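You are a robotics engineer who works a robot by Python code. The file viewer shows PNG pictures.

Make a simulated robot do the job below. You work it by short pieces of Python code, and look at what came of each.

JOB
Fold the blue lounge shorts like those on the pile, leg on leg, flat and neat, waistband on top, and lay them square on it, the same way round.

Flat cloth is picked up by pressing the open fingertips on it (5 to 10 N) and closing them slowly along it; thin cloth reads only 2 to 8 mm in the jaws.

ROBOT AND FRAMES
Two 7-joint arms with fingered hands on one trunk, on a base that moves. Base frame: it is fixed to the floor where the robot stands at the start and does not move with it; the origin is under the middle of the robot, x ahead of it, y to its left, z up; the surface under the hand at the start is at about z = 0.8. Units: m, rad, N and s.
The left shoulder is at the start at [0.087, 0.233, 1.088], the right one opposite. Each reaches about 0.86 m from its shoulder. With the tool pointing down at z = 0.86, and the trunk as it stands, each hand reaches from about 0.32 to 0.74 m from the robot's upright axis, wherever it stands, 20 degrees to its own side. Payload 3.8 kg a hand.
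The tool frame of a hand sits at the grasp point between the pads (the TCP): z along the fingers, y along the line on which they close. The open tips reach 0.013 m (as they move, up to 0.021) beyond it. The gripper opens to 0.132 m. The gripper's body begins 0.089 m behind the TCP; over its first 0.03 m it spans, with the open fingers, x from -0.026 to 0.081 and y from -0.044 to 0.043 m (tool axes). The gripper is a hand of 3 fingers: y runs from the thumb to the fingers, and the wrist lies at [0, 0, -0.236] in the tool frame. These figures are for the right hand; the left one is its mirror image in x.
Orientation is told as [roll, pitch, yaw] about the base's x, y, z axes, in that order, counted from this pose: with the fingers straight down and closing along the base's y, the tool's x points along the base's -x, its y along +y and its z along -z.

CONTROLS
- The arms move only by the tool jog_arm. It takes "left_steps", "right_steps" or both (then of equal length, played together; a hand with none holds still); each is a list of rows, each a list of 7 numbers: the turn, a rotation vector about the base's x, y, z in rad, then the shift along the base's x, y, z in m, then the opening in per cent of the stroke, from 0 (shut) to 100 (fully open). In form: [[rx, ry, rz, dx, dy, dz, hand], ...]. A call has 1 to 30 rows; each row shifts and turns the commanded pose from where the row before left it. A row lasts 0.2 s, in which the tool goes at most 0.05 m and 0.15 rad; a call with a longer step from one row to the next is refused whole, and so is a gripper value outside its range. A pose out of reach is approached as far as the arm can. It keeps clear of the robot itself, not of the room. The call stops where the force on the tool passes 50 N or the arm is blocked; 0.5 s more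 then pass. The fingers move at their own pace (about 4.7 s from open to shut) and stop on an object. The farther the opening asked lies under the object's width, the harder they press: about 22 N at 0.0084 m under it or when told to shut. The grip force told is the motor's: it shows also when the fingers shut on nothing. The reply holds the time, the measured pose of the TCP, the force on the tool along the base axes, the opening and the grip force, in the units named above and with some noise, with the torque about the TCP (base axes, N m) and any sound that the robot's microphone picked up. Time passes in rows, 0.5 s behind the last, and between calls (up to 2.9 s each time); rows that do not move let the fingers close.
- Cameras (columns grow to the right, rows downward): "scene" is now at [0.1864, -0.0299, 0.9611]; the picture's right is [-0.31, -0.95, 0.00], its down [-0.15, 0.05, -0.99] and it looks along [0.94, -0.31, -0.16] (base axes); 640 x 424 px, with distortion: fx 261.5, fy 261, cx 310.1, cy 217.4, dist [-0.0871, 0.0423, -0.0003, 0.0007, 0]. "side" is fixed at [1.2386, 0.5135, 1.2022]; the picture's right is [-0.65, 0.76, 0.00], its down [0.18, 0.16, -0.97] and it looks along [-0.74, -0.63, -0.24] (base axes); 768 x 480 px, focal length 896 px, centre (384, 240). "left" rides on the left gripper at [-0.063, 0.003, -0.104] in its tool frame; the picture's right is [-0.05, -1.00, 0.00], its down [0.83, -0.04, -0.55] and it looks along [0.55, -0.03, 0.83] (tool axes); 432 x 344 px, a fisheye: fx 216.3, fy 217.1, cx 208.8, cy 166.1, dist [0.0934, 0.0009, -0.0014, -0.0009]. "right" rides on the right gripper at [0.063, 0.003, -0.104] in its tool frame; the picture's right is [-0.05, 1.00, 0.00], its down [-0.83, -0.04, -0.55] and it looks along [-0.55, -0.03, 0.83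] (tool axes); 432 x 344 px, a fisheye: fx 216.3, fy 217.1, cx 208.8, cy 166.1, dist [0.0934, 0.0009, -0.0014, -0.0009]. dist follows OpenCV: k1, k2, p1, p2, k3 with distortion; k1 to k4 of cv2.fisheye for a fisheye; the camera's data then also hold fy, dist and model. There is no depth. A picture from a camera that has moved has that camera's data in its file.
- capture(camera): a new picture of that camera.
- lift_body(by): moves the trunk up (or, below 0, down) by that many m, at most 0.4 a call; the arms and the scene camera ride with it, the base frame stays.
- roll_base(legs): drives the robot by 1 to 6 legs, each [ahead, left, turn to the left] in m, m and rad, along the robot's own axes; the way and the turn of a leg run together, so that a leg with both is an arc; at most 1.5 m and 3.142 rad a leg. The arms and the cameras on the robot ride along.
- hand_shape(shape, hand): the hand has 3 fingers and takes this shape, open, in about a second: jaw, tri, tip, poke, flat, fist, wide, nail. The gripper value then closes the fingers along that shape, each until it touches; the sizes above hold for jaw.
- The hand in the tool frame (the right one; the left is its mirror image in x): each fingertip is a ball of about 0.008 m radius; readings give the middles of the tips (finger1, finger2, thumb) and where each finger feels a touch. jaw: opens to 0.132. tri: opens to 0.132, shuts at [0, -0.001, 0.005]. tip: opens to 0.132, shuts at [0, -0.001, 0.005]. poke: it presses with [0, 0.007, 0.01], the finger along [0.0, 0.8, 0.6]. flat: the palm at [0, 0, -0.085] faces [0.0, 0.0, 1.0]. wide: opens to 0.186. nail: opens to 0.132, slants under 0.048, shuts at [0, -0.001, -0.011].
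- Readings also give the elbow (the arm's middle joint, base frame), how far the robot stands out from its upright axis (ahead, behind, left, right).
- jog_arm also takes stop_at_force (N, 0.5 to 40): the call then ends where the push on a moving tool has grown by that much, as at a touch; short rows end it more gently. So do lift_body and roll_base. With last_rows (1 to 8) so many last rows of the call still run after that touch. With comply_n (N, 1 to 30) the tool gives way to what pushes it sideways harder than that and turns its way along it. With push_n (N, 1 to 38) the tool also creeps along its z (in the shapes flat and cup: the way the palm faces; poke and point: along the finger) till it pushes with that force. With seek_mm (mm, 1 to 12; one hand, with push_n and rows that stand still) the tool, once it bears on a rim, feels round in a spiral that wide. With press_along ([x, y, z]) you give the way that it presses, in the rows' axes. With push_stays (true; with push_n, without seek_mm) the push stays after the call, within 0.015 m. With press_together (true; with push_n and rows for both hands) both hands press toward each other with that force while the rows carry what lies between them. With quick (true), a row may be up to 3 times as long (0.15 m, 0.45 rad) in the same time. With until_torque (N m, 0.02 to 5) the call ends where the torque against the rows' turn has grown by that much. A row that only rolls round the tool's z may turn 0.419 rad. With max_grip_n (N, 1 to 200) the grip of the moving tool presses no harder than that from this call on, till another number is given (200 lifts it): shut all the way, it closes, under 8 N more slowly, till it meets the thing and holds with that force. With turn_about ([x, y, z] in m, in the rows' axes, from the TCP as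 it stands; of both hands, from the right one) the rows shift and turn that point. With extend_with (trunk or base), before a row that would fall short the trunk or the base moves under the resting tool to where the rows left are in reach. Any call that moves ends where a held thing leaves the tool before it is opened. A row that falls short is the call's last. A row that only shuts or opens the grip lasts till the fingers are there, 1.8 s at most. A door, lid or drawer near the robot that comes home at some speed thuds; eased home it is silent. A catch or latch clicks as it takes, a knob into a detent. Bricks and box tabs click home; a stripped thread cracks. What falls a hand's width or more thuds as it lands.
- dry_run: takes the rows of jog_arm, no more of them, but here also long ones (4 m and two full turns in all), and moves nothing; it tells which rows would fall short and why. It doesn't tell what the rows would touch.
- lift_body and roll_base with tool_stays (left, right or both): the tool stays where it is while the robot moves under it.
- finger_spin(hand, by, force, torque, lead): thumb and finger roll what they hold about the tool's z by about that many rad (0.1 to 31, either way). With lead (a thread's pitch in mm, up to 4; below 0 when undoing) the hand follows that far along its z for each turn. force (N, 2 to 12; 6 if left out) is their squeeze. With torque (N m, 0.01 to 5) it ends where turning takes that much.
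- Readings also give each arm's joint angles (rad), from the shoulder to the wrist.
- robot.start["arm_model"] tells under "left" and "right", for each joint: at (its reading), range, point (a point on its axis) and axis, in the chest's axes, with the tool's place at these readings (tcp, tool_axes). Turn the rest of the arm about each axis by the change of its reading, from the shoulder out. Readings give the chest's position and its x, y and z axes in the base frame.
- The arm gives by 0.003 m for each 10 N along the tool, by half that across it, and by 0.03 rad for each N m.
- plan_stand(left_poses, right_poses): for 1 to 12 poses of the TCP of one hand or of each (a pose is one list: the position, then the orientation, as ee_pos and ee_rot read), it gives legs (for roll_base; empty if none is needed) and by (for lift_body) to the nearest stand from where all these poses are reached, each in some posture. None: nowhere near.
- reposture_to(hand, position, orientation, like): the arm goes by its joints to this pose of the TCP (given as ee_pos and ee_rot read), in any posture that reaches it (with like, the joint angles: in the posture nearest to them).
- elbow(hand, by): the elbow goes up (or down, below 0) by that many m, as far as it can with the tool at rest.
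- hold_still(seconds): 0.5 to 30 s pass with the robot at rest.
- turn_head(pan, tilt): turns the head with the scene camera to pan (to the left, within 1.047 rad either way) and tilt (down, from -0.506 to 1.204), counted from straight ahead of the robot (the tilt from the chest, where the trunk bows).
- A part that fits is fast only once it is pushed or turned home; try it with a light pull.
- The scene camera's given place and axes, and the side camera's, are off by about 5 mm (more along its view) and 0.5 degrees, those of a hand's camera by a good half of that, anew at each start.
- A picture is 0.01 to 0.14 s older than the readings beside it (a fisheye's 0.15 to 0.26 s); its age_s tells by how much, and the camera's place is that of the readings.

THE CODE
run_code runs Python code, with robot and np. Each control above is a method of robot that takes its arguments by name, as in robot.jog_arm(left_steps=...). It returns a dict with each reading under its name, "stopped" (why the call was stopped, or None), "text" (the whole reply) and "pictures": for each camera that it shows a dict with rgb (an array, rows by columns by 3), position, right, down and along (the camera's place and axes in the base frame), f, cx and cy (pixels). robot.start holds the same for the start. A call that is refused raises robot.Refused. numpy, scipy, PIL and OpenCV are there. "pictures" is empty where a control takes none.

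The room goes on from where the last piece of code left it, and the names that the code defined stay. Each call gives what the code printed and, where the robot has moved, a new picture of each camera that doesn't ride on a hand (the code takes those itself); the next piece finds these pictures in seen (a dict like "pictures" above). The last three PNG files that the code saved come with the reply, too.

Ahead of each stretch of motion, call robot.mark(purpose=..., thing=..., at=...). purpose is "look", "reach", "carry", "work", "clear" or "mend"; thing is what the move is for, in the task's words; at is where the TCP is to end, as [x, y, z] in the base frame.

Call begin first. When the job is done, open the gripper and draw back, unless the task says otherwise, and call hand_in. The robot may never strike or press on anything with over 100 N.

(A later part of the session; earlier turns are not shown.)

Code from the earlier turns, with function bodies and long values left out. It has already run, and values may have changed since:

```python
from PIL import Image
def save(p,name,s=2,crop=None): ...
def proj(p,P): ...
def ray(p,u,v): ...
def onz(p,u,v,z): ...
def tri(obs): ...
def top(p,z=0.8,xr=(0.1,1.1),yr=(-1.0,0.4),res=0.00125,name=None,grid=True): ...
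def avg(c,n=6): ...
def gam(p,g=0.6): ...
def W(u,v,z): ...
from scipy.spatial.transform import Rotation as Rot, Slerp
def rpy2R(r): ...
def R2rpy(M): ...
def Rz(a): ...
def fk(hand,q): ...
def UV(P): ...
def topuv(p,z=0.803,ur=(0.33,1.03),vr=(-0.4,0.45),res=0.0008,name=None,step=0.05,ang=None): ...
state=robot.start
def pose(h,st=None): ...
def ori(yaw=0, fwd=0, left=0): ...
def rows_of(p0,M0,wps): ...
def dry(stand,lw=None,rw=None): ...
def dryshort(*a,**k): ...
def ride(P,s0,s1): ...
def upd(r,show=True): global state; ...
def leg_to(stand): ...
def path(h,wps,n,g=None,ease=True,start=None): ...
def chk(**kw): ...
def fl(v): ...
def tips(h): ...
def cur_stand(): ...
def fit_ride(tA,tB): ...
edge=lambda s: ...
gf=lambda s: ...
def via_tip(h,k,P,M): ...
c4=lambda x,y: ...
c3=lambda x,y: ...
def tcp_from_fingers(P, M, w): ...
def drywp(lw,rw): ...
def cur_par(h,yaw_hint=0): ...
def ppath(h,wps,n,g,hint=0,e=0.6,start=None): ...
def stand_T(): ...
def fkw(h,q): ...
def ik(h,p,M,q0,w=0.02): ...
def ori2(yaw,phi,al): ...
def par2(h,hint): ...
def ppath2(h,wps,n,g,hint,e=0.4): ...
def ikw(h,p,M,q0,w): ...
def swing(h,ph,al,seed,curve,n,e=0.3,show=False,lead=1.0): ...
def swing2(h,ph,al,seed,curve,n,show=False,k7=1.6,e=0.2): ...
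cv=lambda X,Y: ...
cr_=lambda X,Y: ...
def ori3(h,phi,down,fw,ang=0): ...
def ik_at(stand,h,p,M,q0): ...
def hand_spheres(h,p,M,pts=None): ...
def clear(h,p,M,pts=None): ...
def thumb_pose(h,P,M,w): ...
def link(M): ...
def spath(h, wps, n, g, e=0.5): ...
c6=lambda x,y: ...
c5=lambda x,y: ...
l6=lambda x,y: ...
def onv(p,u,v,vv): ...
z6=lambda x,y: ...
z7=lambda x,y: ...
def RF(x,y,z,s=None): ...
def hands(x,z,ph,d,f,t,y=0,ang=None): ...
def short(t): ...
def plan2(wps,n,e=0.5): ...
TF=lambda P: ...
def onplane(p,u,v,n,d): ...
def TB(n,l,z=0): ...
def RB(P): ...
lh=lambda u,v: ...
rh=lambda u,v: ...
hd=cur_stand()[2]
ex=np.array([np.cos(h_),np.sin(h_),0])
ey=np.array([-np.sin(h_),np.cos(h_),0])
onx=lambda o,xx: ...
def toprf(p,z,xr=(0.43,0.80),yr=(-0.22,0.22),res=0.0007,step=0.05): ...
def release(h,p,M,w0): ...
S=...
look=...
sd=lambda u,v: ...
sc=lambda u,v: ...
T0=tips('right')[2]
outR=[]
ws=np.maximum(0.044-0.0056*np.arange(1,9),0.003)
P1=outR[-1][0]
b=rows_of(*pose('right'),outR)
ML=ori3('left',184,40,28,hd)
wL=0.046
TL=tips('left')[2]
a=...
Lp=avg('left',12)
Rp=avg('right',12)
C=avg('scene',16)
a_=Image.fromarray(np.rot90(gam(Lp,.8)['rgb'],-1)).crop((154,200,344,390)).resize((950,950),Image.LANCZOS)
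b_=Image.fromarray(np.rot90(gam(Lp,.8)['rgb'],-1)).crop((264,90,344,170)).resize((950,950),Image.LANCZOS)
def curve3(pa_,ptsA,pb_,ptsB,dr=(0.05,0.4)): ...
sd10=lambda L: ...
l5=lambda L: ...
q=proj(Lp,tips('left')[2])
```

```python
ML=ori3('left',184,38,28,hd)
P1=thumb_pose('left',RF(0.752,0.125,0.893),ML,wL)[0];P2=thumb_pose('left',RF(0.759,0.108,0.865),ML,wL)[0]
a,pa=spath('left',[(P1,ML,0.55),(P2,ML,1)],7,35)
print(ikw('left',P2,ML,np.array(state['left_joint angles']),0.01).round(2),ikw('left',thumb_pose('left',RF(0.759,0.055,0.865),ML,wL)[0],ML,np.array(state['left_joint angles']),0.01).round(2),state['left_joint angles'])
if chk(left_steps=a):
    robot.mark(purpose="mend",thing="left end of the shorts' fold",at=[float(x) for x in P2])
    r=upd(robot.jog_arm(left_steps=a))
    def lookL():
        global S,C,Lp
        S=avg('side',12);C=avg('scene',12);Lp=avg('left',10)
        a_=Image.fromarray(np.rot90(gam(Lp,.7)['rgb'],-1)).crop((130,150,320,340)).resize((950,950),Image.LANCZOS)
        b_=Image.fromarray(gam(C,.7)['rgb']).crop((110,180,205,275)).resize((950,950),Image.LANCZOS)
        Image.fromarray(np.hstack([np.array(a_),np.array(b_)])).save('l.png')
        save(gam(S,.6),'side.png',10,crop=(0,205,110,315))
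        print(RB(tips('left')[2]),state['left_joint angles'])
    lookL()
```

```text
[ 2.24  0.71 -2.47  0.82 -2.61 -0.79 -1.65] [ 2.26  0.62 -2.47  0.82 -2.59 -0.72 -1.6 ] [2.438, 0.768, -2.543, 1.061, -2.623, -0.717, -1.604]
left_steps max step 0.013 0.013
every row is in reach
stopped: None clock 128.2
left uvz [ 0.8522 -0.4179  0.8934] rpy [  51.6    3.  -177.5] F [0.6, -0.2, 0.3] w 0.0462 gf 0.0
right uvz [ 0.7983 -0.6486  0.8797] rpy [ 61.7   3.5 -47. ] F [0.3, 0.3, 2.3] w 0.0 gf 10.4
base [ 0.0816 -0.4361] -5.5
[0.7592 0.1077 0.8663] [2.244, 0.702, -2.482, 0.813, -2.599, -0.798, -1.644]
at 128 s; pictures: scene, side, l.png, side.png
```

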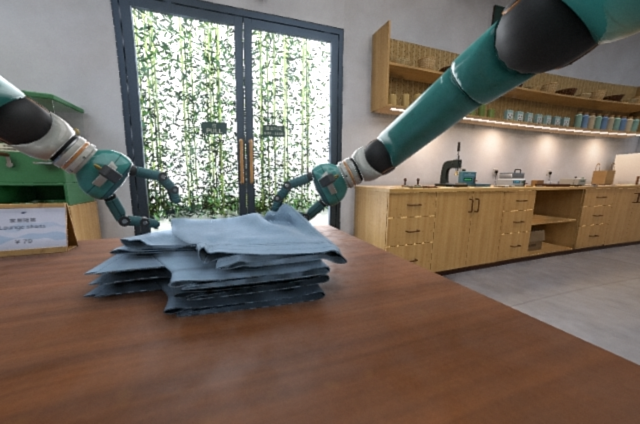

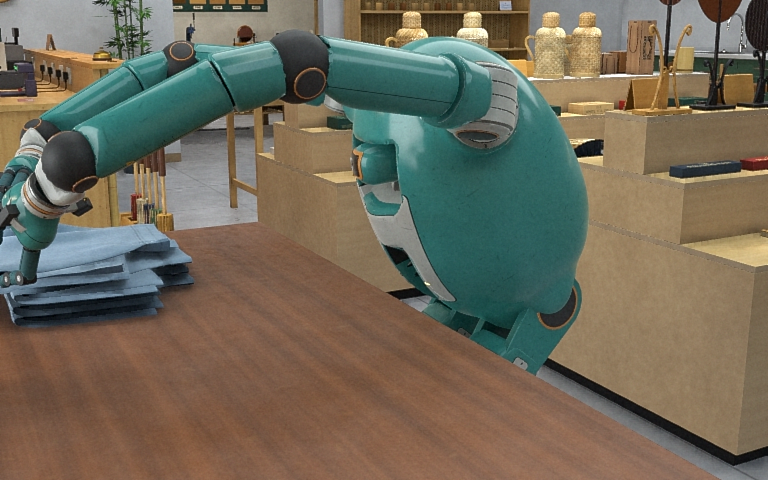

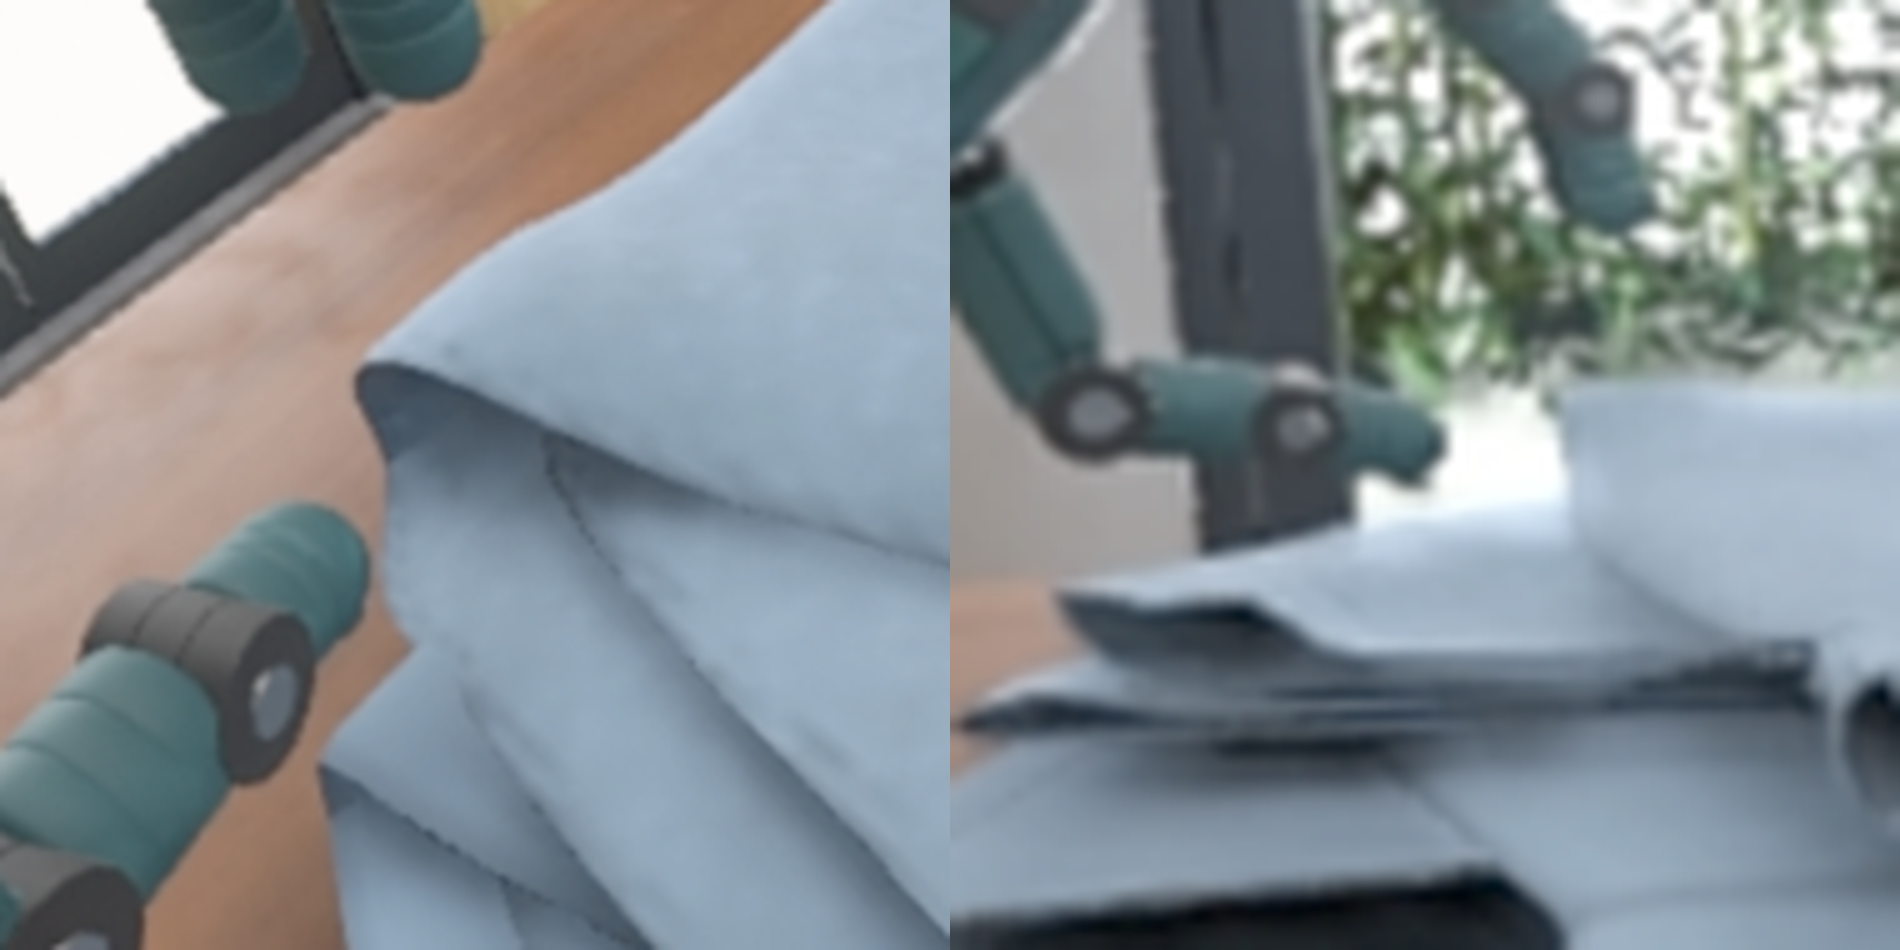

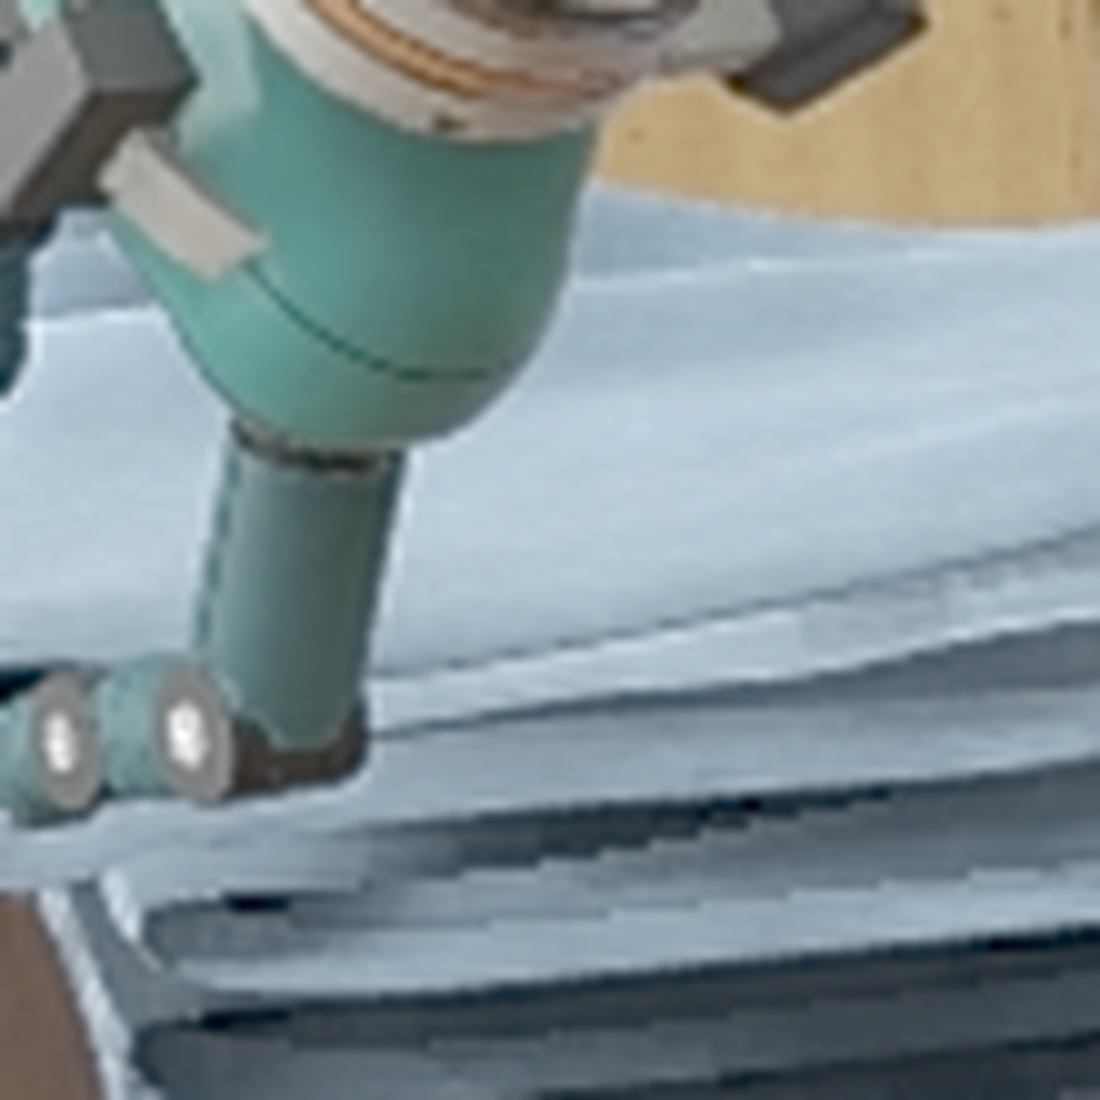

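```python
T=tips('left')[2]
print('side',(proj(S,T)-[0,205]+.45)*10,'scene',(proj(C,T)-[110,180]+.45)*10+[950,0]);q=proj(Lp,T);print('left',(343-q[1]-130+.4)*5,(q[0]-150+.4)*5)
l5=lambda L:[(150+v/5-.4,343-(130+u/5-.4)) for u,v in L]
dS=(proj(S,T)-[0,205]+.45)*10-[30,765];dC=(proj(C,T)-[110,180]+.45)*10+[950,0]-[1405,440];print(dS,dC)
sd10=lambda L:[((u+dS[0])/10-.45,205+(v+dS[1])/10-.45) for u,v in L]
sc10=lambda L:[(110+(u+dC[0]-950)/10-.45,180+(v+dC[1])/10-.45) for u,v in L]
for nm,A,B in [('outer flap',[(385,360),(450,385),(545,428),(650,475),(780,520)],[(-200,668),(0,662),(100,668),(170,685),(300,680),(500,660),(700,620),(900,575),(1100,525)]),
  ('inner leg',[(545,432),(550,470),(600,550),(700,665),(800,780)],[(-200,795),(0,780),(100,768),(300,745),(500,722),(700,690),(850,675)]),
  ('outer leg',[(388,590),(415,645),(470,710),(560,840)],[(-200,890),(0,890),(100,868),(300,835),(500,815),(700,800)])]:
    print(nm);[print('  ',o) for o in curve3(Lp,l5(A),S,sd10(B))]
print('outer flap via scene');[print('  ',o) for o in curve3(Lp,l5([(385,360),(450,385),(545,428),(650,475),(780,520)]),C,sc10([(1560,392),(1565,450),(1572,520),(1610,570),(1680,620),(1750,645)]))]
print(tri([(Lp,*l5([(375,362)])[0]),(C,*sc10([(1562,395)])[0])]),RB(tri([(Lp,*l5([(375,362)])[0]),(C,*sc10([(1562,395)])[0])])[0]))
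for P in [(0.759,0.09,0.866),(0.759,0.075,0.866),(0.759,0.06,0.866),(0.765,0.075,0.864),(0.765,0.06,0.864)]:
    q=proj(Lp,RF(*P));print(P,round((343-q[1]-130+.4)*5),round((q[0]-150+.4)*5))
```

```text
side [ 66.6167 694.5219] scene [1427.195   432.9702]
left 288.1831624404756 564.8583626787383
[ 36.6167 -70.4781] [22.195  -7.0298]
outer flap
   (array([0.7673, 0.0814, 0.875 ]), np.float64(0.1))
   (array([0.7578, 0.0795, 0.8735]), np.float64(0.0))
   (array([0.7456, 0.0767, 0.87  ]), np.float64(0.1))
   (array([0.7334, 0.0734, 0.866 ]), np.float64(0.0))
   (array([0.7185, 0.0701, 0.8642]), np.float64(0.1))
inner leg
   (array([0.759 , 0.0663, 0.8537]), np.float64(0.0))
   (array([0.7522, 0.0724, 0.8554]), np.float64(0.1))
   (array([0.7366, 0.0803, 0.8576]), np.float64(0.1))
   (array([0.7168, 0.0871, 0.8593]), np.float64(0.1))
   (array([0.7007, 0.0926, 0.8607]), np.float64(0.1))
outer leg
   (array([0.7632, 0.0955, 0.8459]), np.float64(0.0))
   (array([0.7512, 0.1003, 0.8488]), np.float64(0.1))
   (array([0.7381, 0.1029, 0.85  ]), np.float64(0.1))
   (array([0.718 , 0.1085, 0.852 ]), np.float64(0.1))
outer flap via scene
   (array([0.77  , 0.08  , 0.8727]), np.float64(0.0))
   (array([0.7599, 0.0781, 0.8714]), np.float64(0.0))
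   (array([0.7469, 0.0756, 0.8685]), np.float64(0.0))
   (array([0.7336, 0.0732, 0.8656]), np.float64(0.0))
   (array([0.7184, 0.0702, 0.8644]), np.float64(0.0))
(array([ 0.6889, -0.6681,  0.8718]), [array([-0.2, -0. ]), array([-0. ,  0.1])]) [0.7722 0.0802 0.8718]
(0.759, 0.09, 0.866) 398 476
(0.759, 0.075, 0.866) 482 404
(0.759, 0.06, 0.866) 559 338
(0.765, 0.075, 0.864) 454 400
(0.765, 0.06, 0.864) 529 335
at 128 s; pictures: none, as the robot has not moved
```

```python
P0,M0=pose('left');T=tips('left')[2]
P1=P0+RF(0.760,0.09,0.8628)-T;P2=P0+RF(0.760,0.059,0.8625)-T
a,pa=spath('left',[(P1,M0,0.35),(P2,M0,1)],9,35,0.4)
Lp0,C0,S0=Lp,C,S
if chk(left_steps=a):
    r=upd(robot.jog_arm(left_steps=a));lookL()
```

```text
left_steps max step 0.006 0.0
every row is in reach
stopped: None clock 130.4
left uvz [ 0.8485 -0.4662  0.889 ] rpy [  52.2    3.  -177.5] F [0.2, 0.3, 0.2] w 0.0462 gf 0.0
right uvz [ 0.7983 -0.6484  0.8797] rpy [ 61.7   3.5 -47. ] F [0.3, 0.4, 2.2] w 0.0 gf 10.2
base [ 0.0816 -0.4361] -5.5
[0.7602 0.0589 0.8617] [2.246, 0.621, -2.461, 0.803, -2.585, -0.733, -1.611]
at 130 s; pictures: scene, side, l.png, side.png
```

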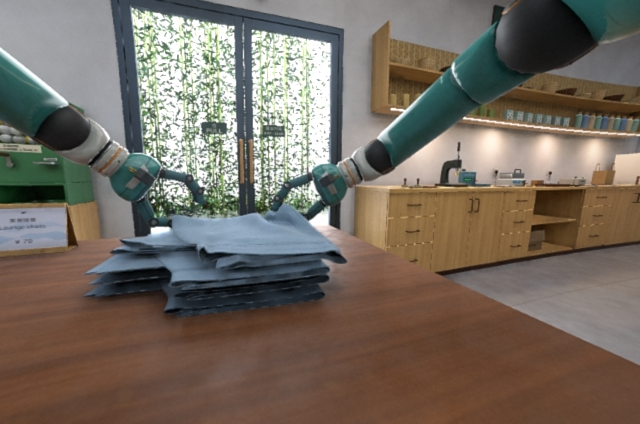

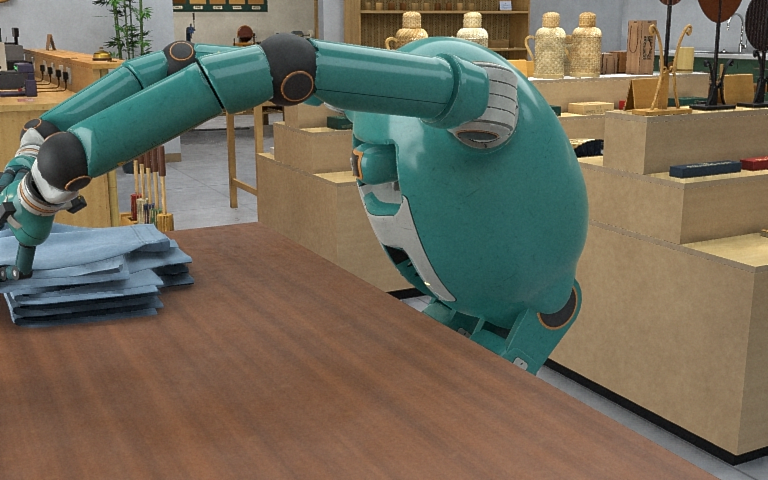

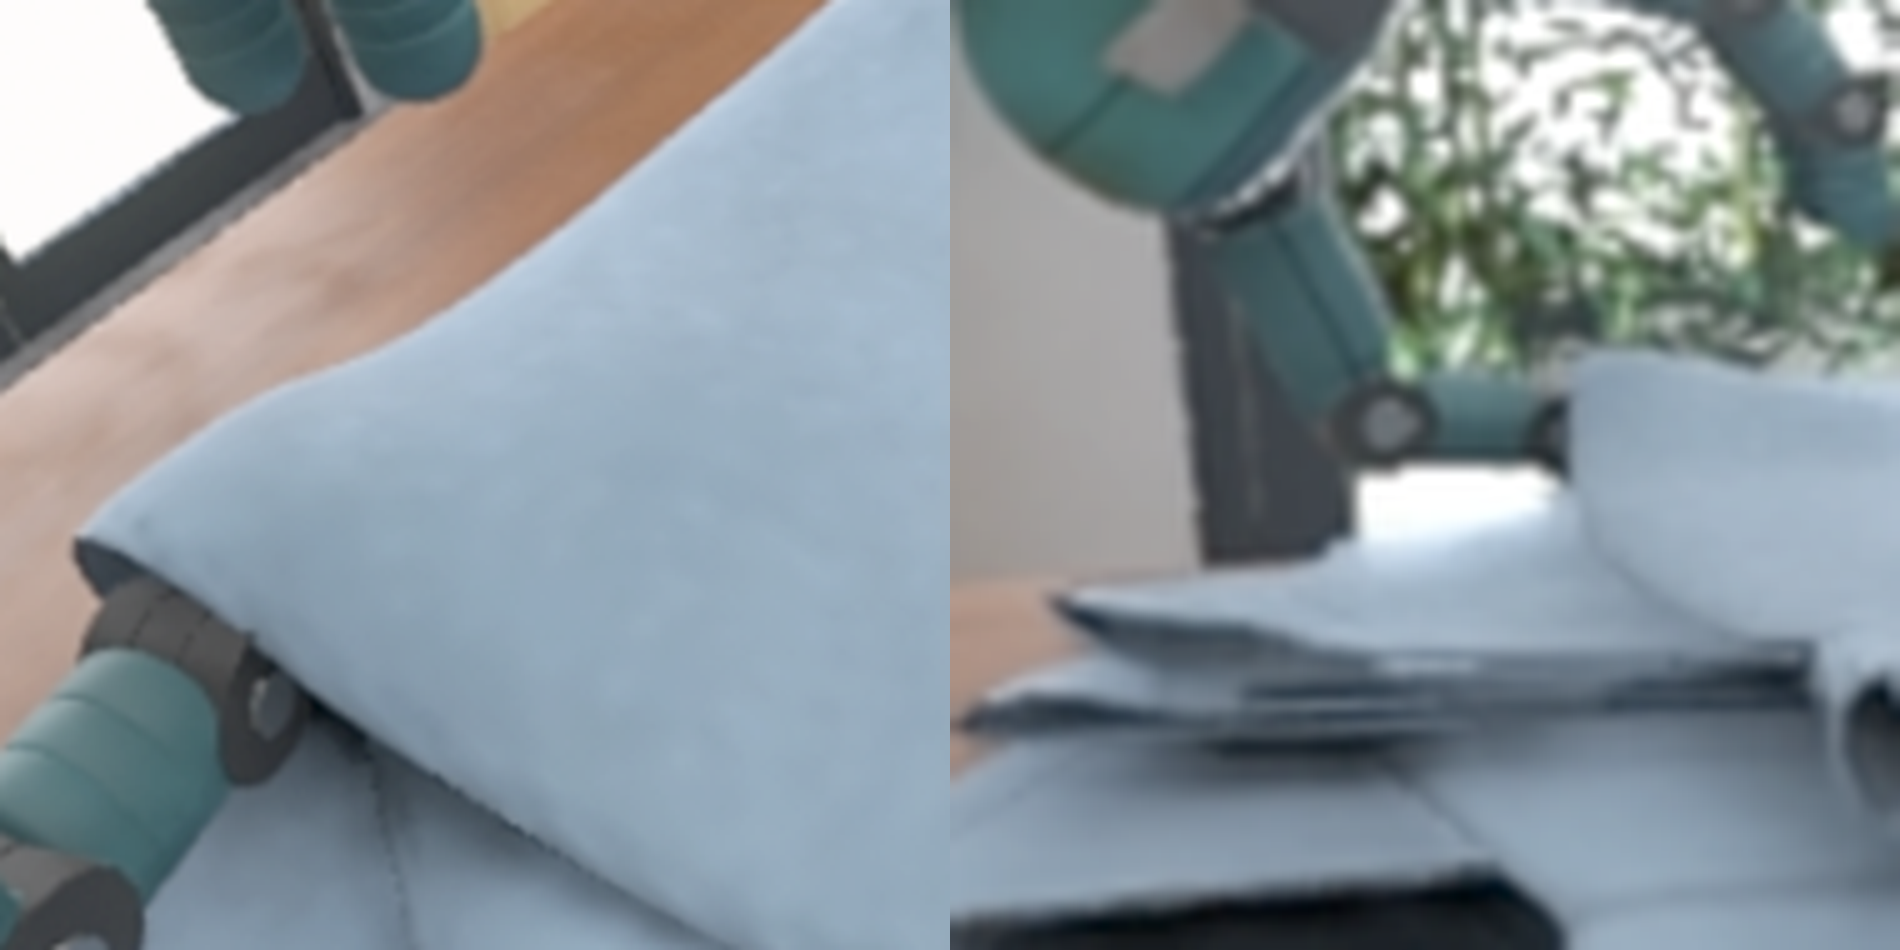

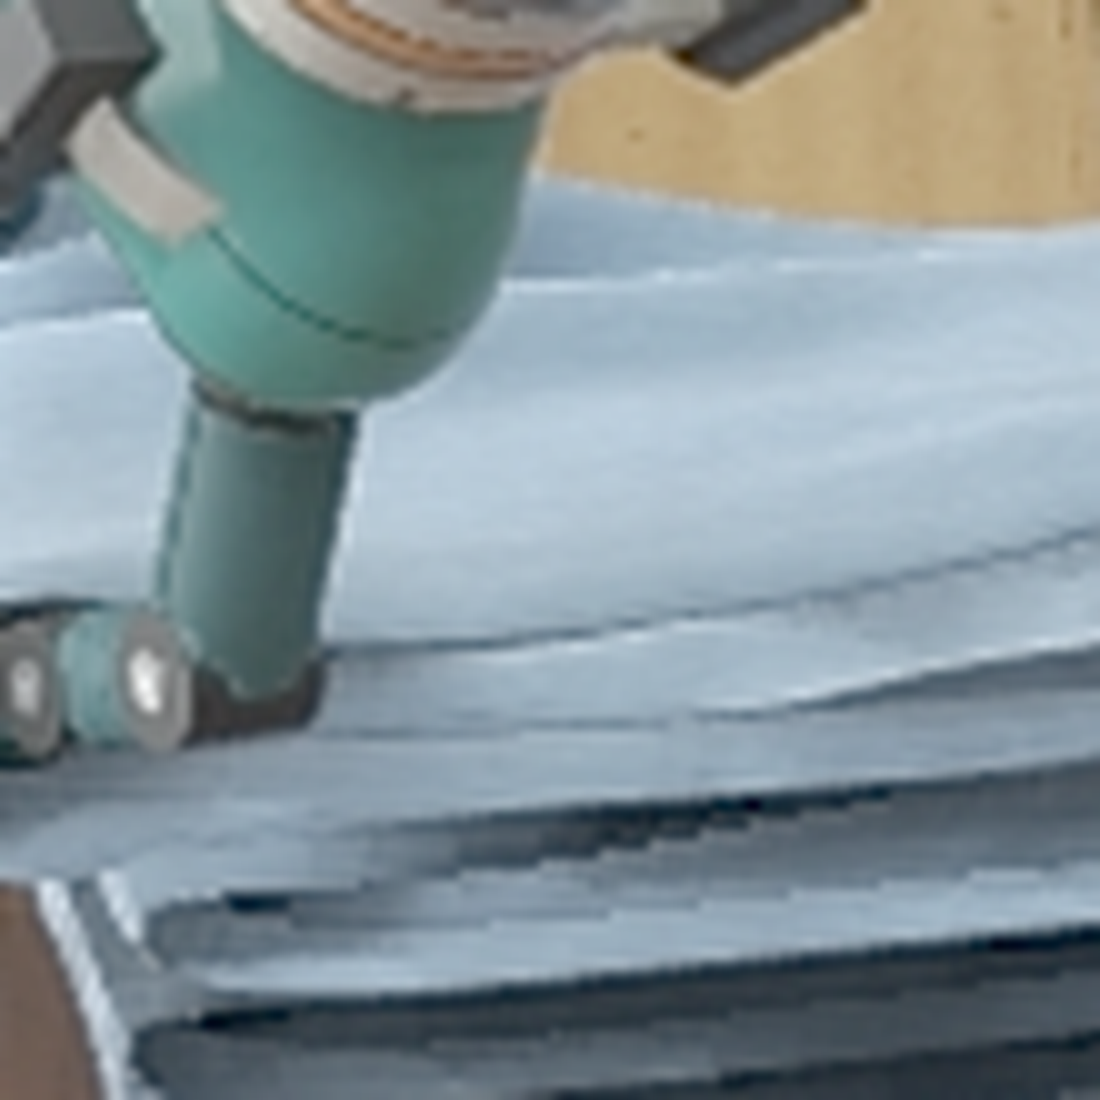

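```python
for P in [(0.759,0.0663,0.8537),(0.7522,0.0724,0.8554),(0.7366,0.0803,0.8576),(0.7168,0.0871,0.8593),(0.7578,0.0795,0.8735),(0.7456,0.0767,0.87),(0.7185,0.0701,0.8642)]:
    q=proj(Lp,RF(*P));print(P,round((343-q[1]-130+.4)*5),round((q[0]-150+.4)*5))
print([RB(onz(Lp,*q,0.855)) for q in l5([(368,745),(385,830),(410,940)])])
im=np.hstack([np.rot90(gam(p,.7)['rgb'],-1) for p in (Lp0,Lp)]);save(im,'hands.png',2.2)
im=np.vstack([gam(p,.7)['rgb'][225:310,0:200] for p in (S0,S)]);save(im,'side.png',7)
```

```text
(0.759, 0.0663, 0.8537) 271 650
(0.7522, 0.0724, 0.8554) 258 705
(0.7366, 0.0803, 0.8576) 275 827
(0.7168, 0.0871, 0.8593) 337 1006
(0.7578, 0.0795, 0.8735) 119 622
(0.7456, 0.0767, 0.87) 212 688
(0.7185, 0.0701, 0.8642) 457 840
[array([0.7386, 0.0671, 0.855 ]), array([0.7296, 0.0724, 0.855 ]), array([0.719 , 0.0782, 0.855 ])]
at 130 s; pictures: hands.png, side.png
```

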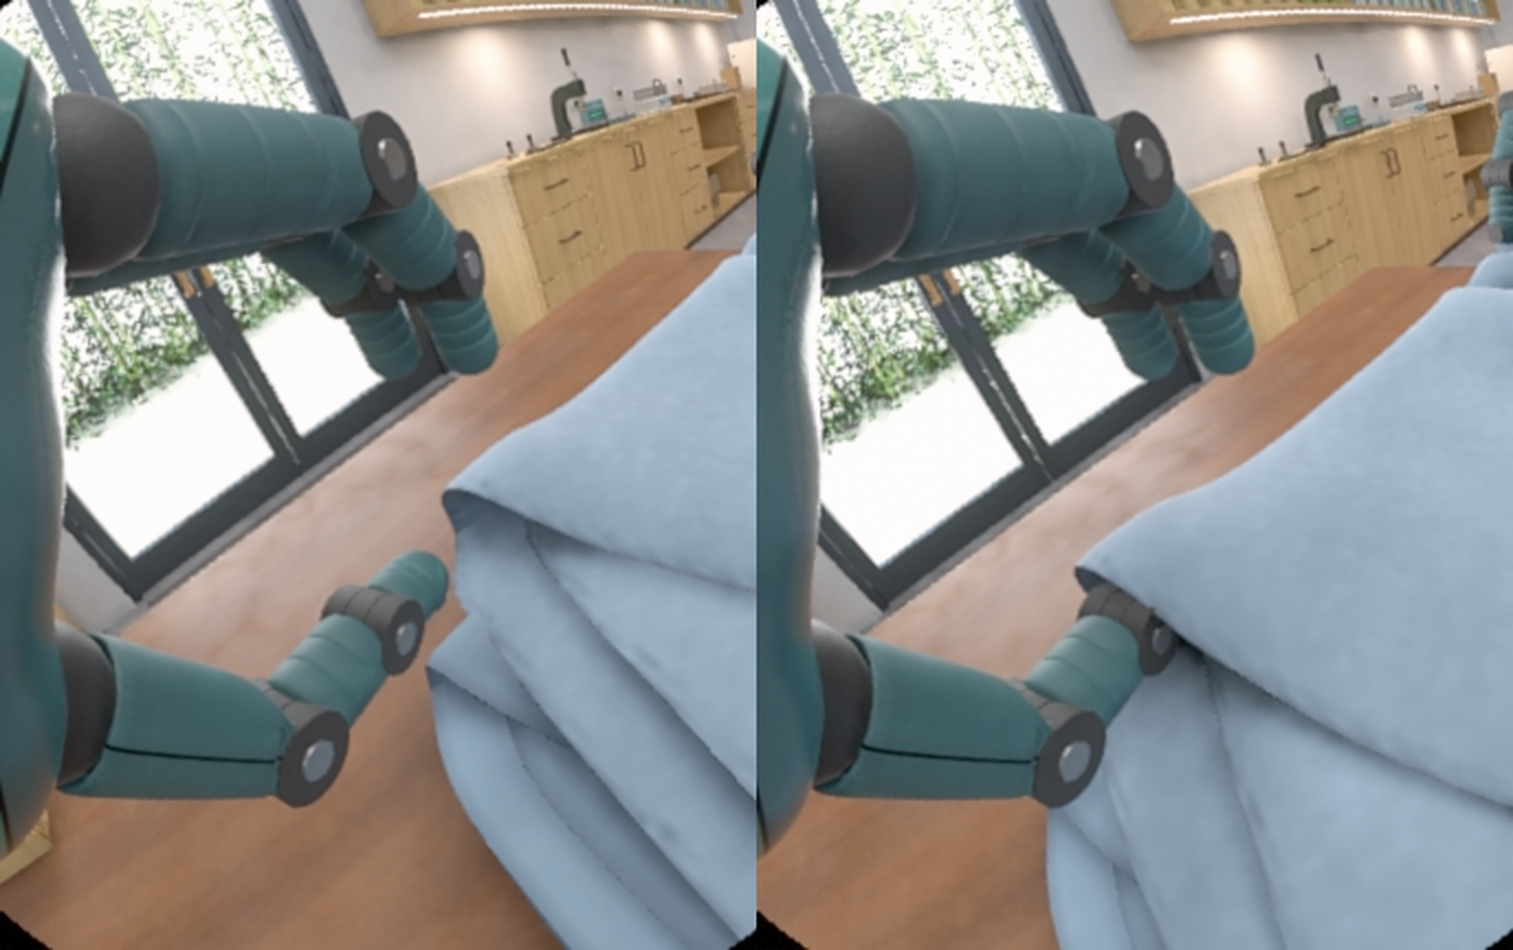

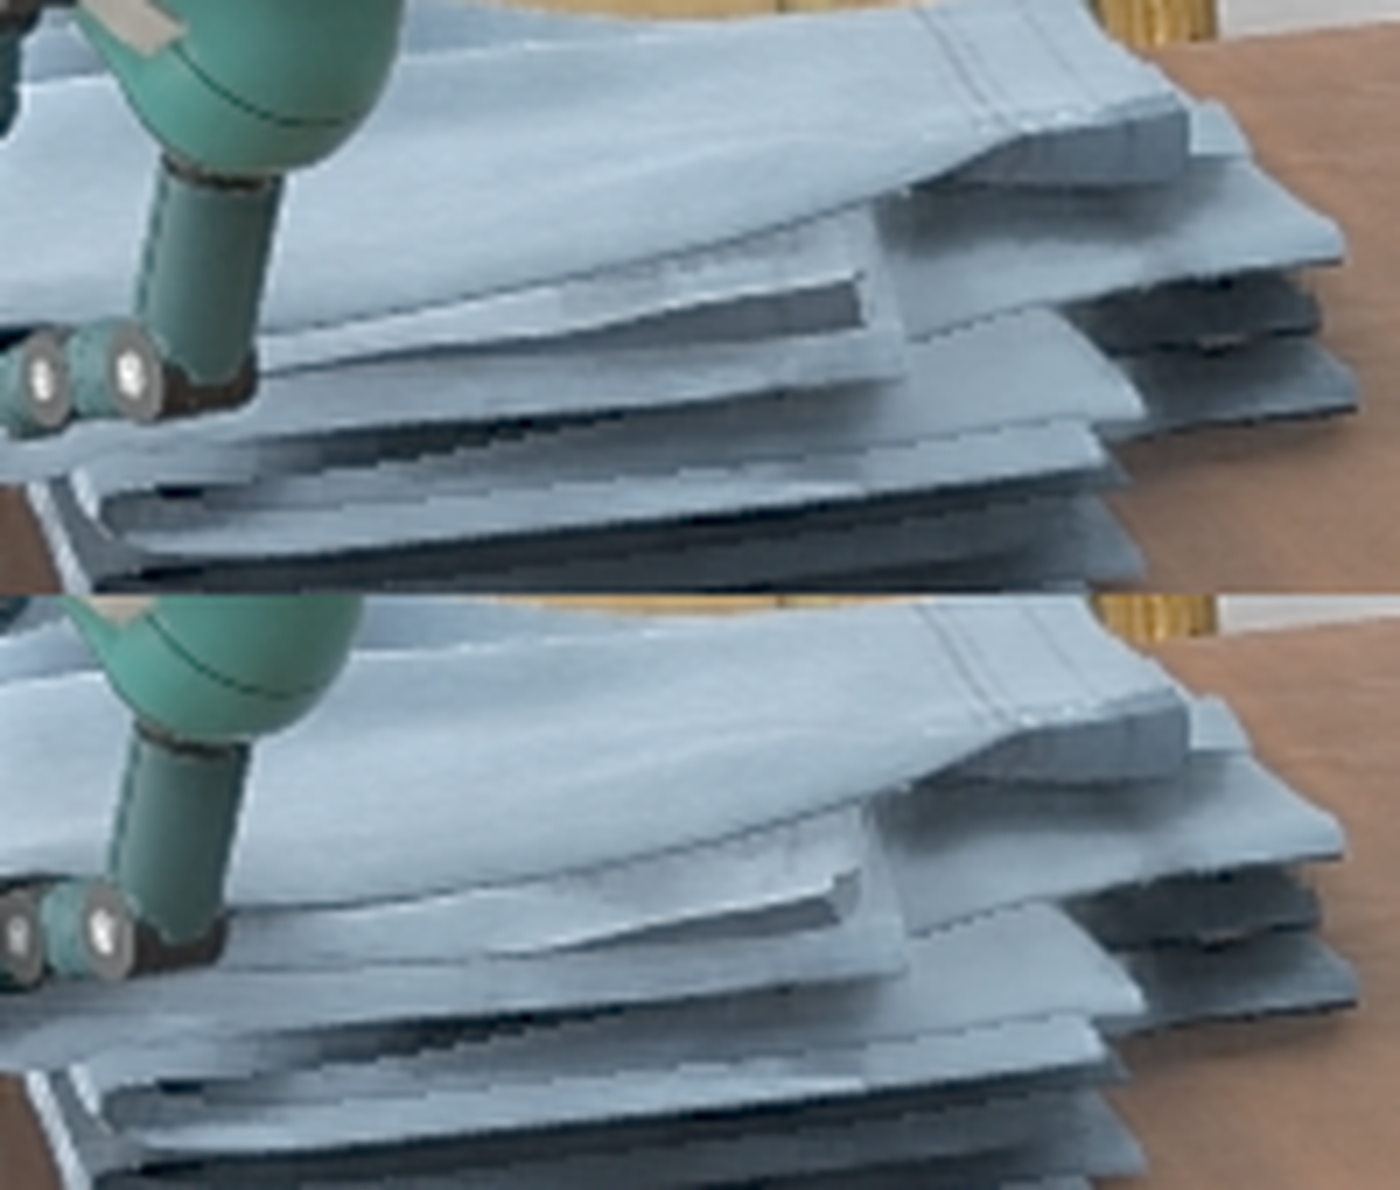

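```python
T0=tips('left')[2];outL=[]
ws=np.maximum(0.0462-0.0056*np.arange(1,11),-0.003)
for i,w in enumerate(ws):
    s=min(1,(i+1)/8);M2=ori3('left',184,38-10*s,28,hd-4*s)
    outL.append((thumb_pose('left',T0+s*(-0.001*ex-0.001*ey)+[0,0,0.011*s],M2,w)[0],M2,0))
pr,Mr=pose('right');outR=[(pr,Mr,0)]*len(outL)
sep=0.1175
def hands2(x,z,d,f,t,y=-0.016):
    l_,r_=hands(x,z,180,d,f,t,y=y);return l_,(r_[0]-0.003*ex,r_[1],t)
l_,r_=hands2(0.728,0.892,26,28,1)
P1,M1=outL[-1][:2]
sl=lambda A,B,s:Rot.from_rotvec(s*Rot.from_matrix(B@A.T).as_rotvec()).as_matrix()@A
for i in range(1,9):
    s=i/8;s=3*s*s-2*s**3
    outL.append((P1+s*(l_[0]-P1),sl(M1,l_[1],s),0));outR.append((pr+s*(r_[0]-pr),sl(Mr,r_[1],s),0))
a=rows_of(*pose('left'),outL);b=rows_of(pr,Mr,outR)
print(RB(P1),RB(pr),RB(l_[0]),RB(r_[0]))
if chk(left_steps=a,right_steps=b):
    robot.mark(purpose="mend",thing="folded blue lounge shorts, back square on the pile",at=[float(x) for x in l_[0]])
    r=upd(robot.jog_arm(left_steps=a,right_steps=b,max_grip_n=200))
    print(state['left_fingertips'],state['right_fingertips']);look()
```

```text
[0.7587 0.0577 0.8812] [ 0.7337 -0.1429  0.8797] [0.728  0.1015 0.895 ] [ 0.725  -0.1335  0.889 ]
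left_steps max step 0.01 0.023
right_steps max step 0.003 0.02
every row is in reach
stopped: None clock 135.1
left uvz [ 0.8156 -0.4046  0.8952] rpy [  63.8    3.8 -176.7] F [-0.1, -1.6, 0.0] w 0.0 gf 22.1
right uvz [ 0.7893 -0.6378  0.8883] rpy [ 64.2   3.8 -52.5] F [1.0, 1.5, 1.8] w 0.0 gf 22.4
base [ 0.0816 -0.4361] -5.5
[[-0.0119, 0.0059, 0.0062], [0.0113, 0.0049, 0.0046], [0.0002, -0.0066, 0.0051]] [[0.0113, 0.005, 0.0072], [-0.0123, 0.0054, 0.0055], [0.0005, -0.0125, 0.0046]]
at 135 s; pictures: scene, side, side.png, scene.png, hands.png
```

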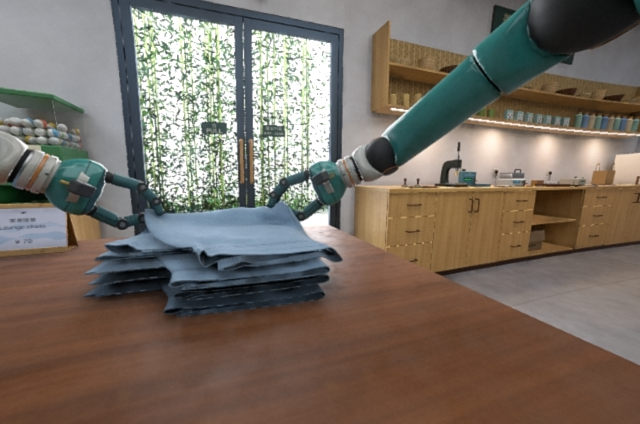

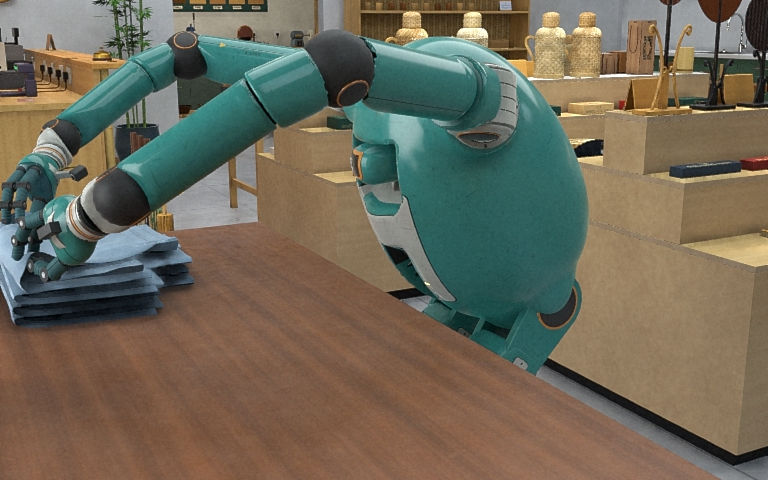

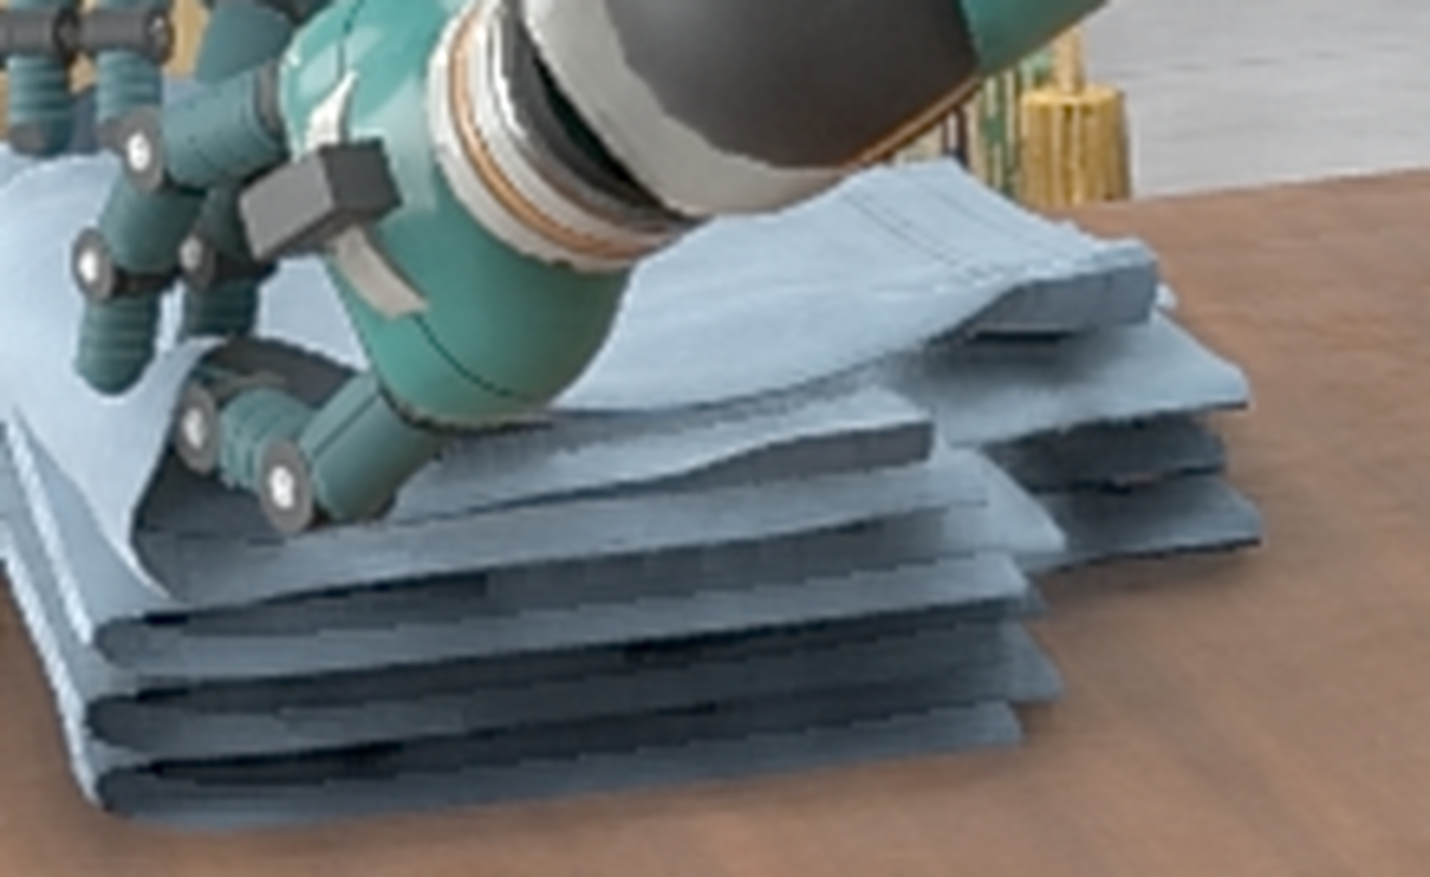

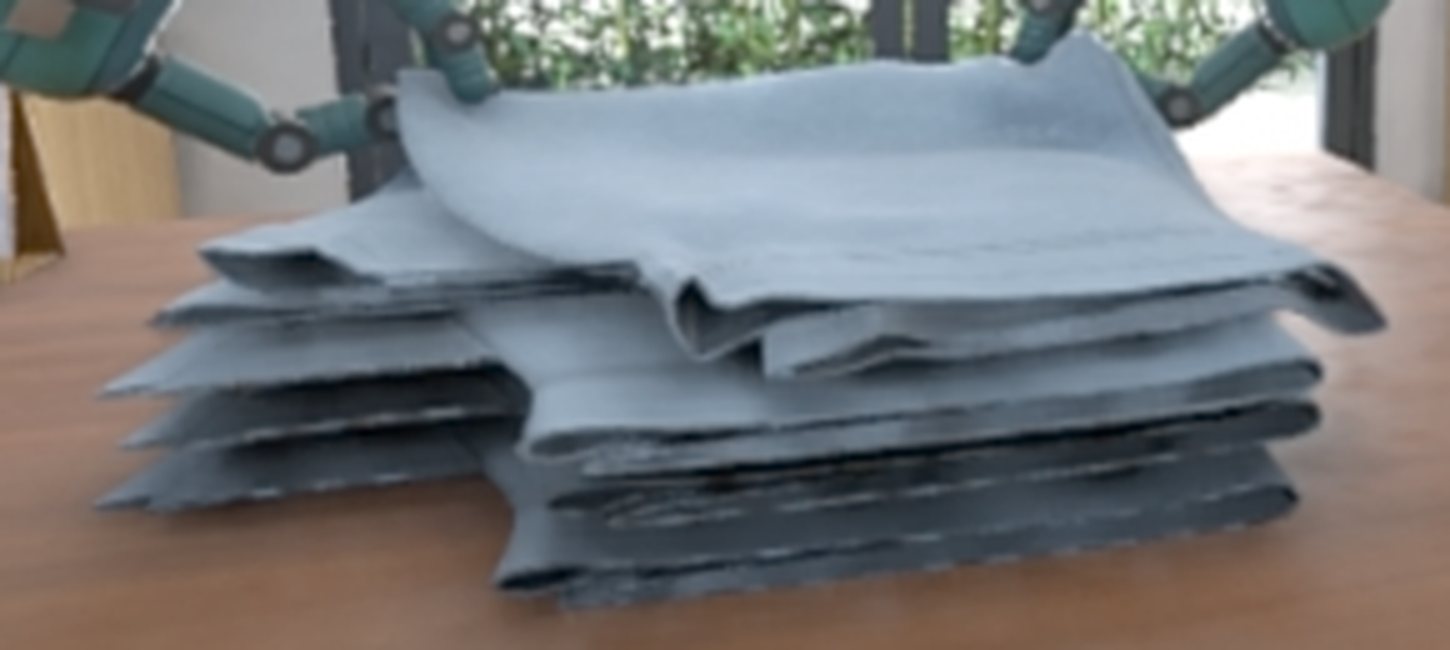

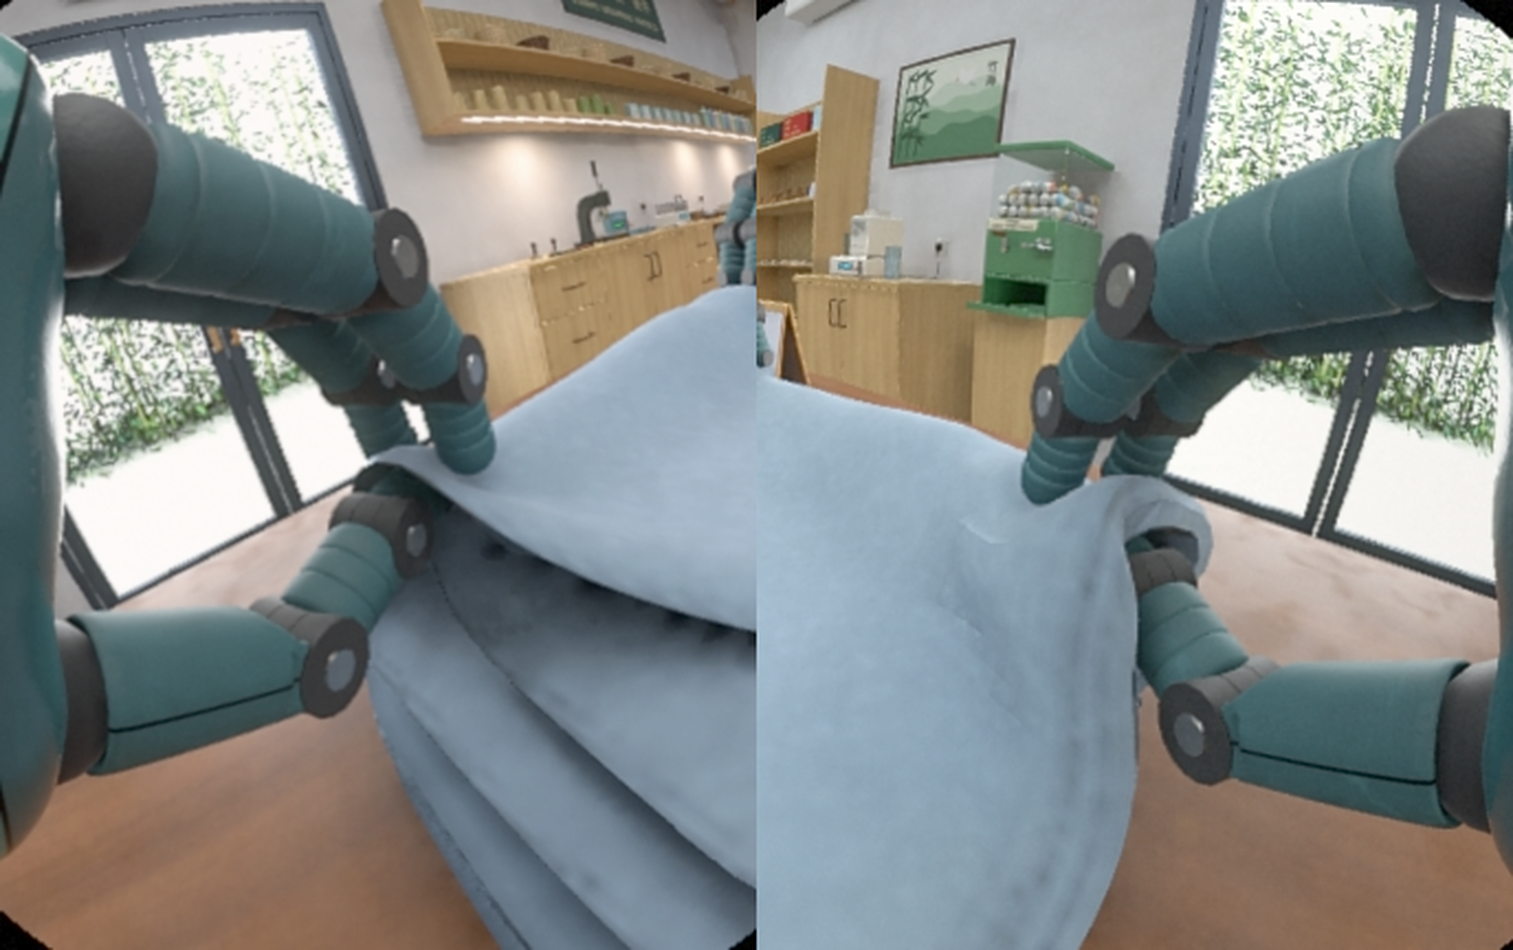

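```python
sep=0.1165
wl=[hands2(0.695,0.928,22,27,0.45,y=-0.012),hands2(0.645,0.965,18,26,1,y=-0.008)]
a,b,pa,pb=plan2(wl,10,0.5)
if chk(left_steps=a,right_steps=b):
    r=upd(robot.jog_arm(left_steps=a,right_steps=b))
    print(state['left_fingertips'],state['right_fingertips'])
    look();save(gam(S,.8),'side.png',4.5,crop=(0,130,280,335));save(gam(C,.8),'scene.png',4,crop=(40,130,400,340))
```

```text
left_steps max step 0.014 0.019
right_steps max step 0.014 0.017
every row is in reach
stopped: None clock 137.6
left uvz [ 0.7339 -0.39    0.9681] rpy [  71.9    3.8 -178.1] F [0.0, -0.8, -0.4] w 0.0 gf 21.6
right uvz [ 0.7091 -0.6214  0.9624] rpy [ 71.7   3.9 -50.3] F [1.5, 2.0, 1.7] w 0.0 gf 22.1
base [ 0.0817 -0.4362] -5.5
[[-0.0119, 0.0059, 0.0062], [0.0113, 0.0049, 0.0046], [0.0002, -0.0066, 0.0051]] [[0.0113, 0.005, 0.0072], [-0.0123, 0.0054, 0.0055], [0.0005, -0.0125, 0.0046]]
at 138 s; pictures: scene, side, hands.png, side.png, scene.png
```

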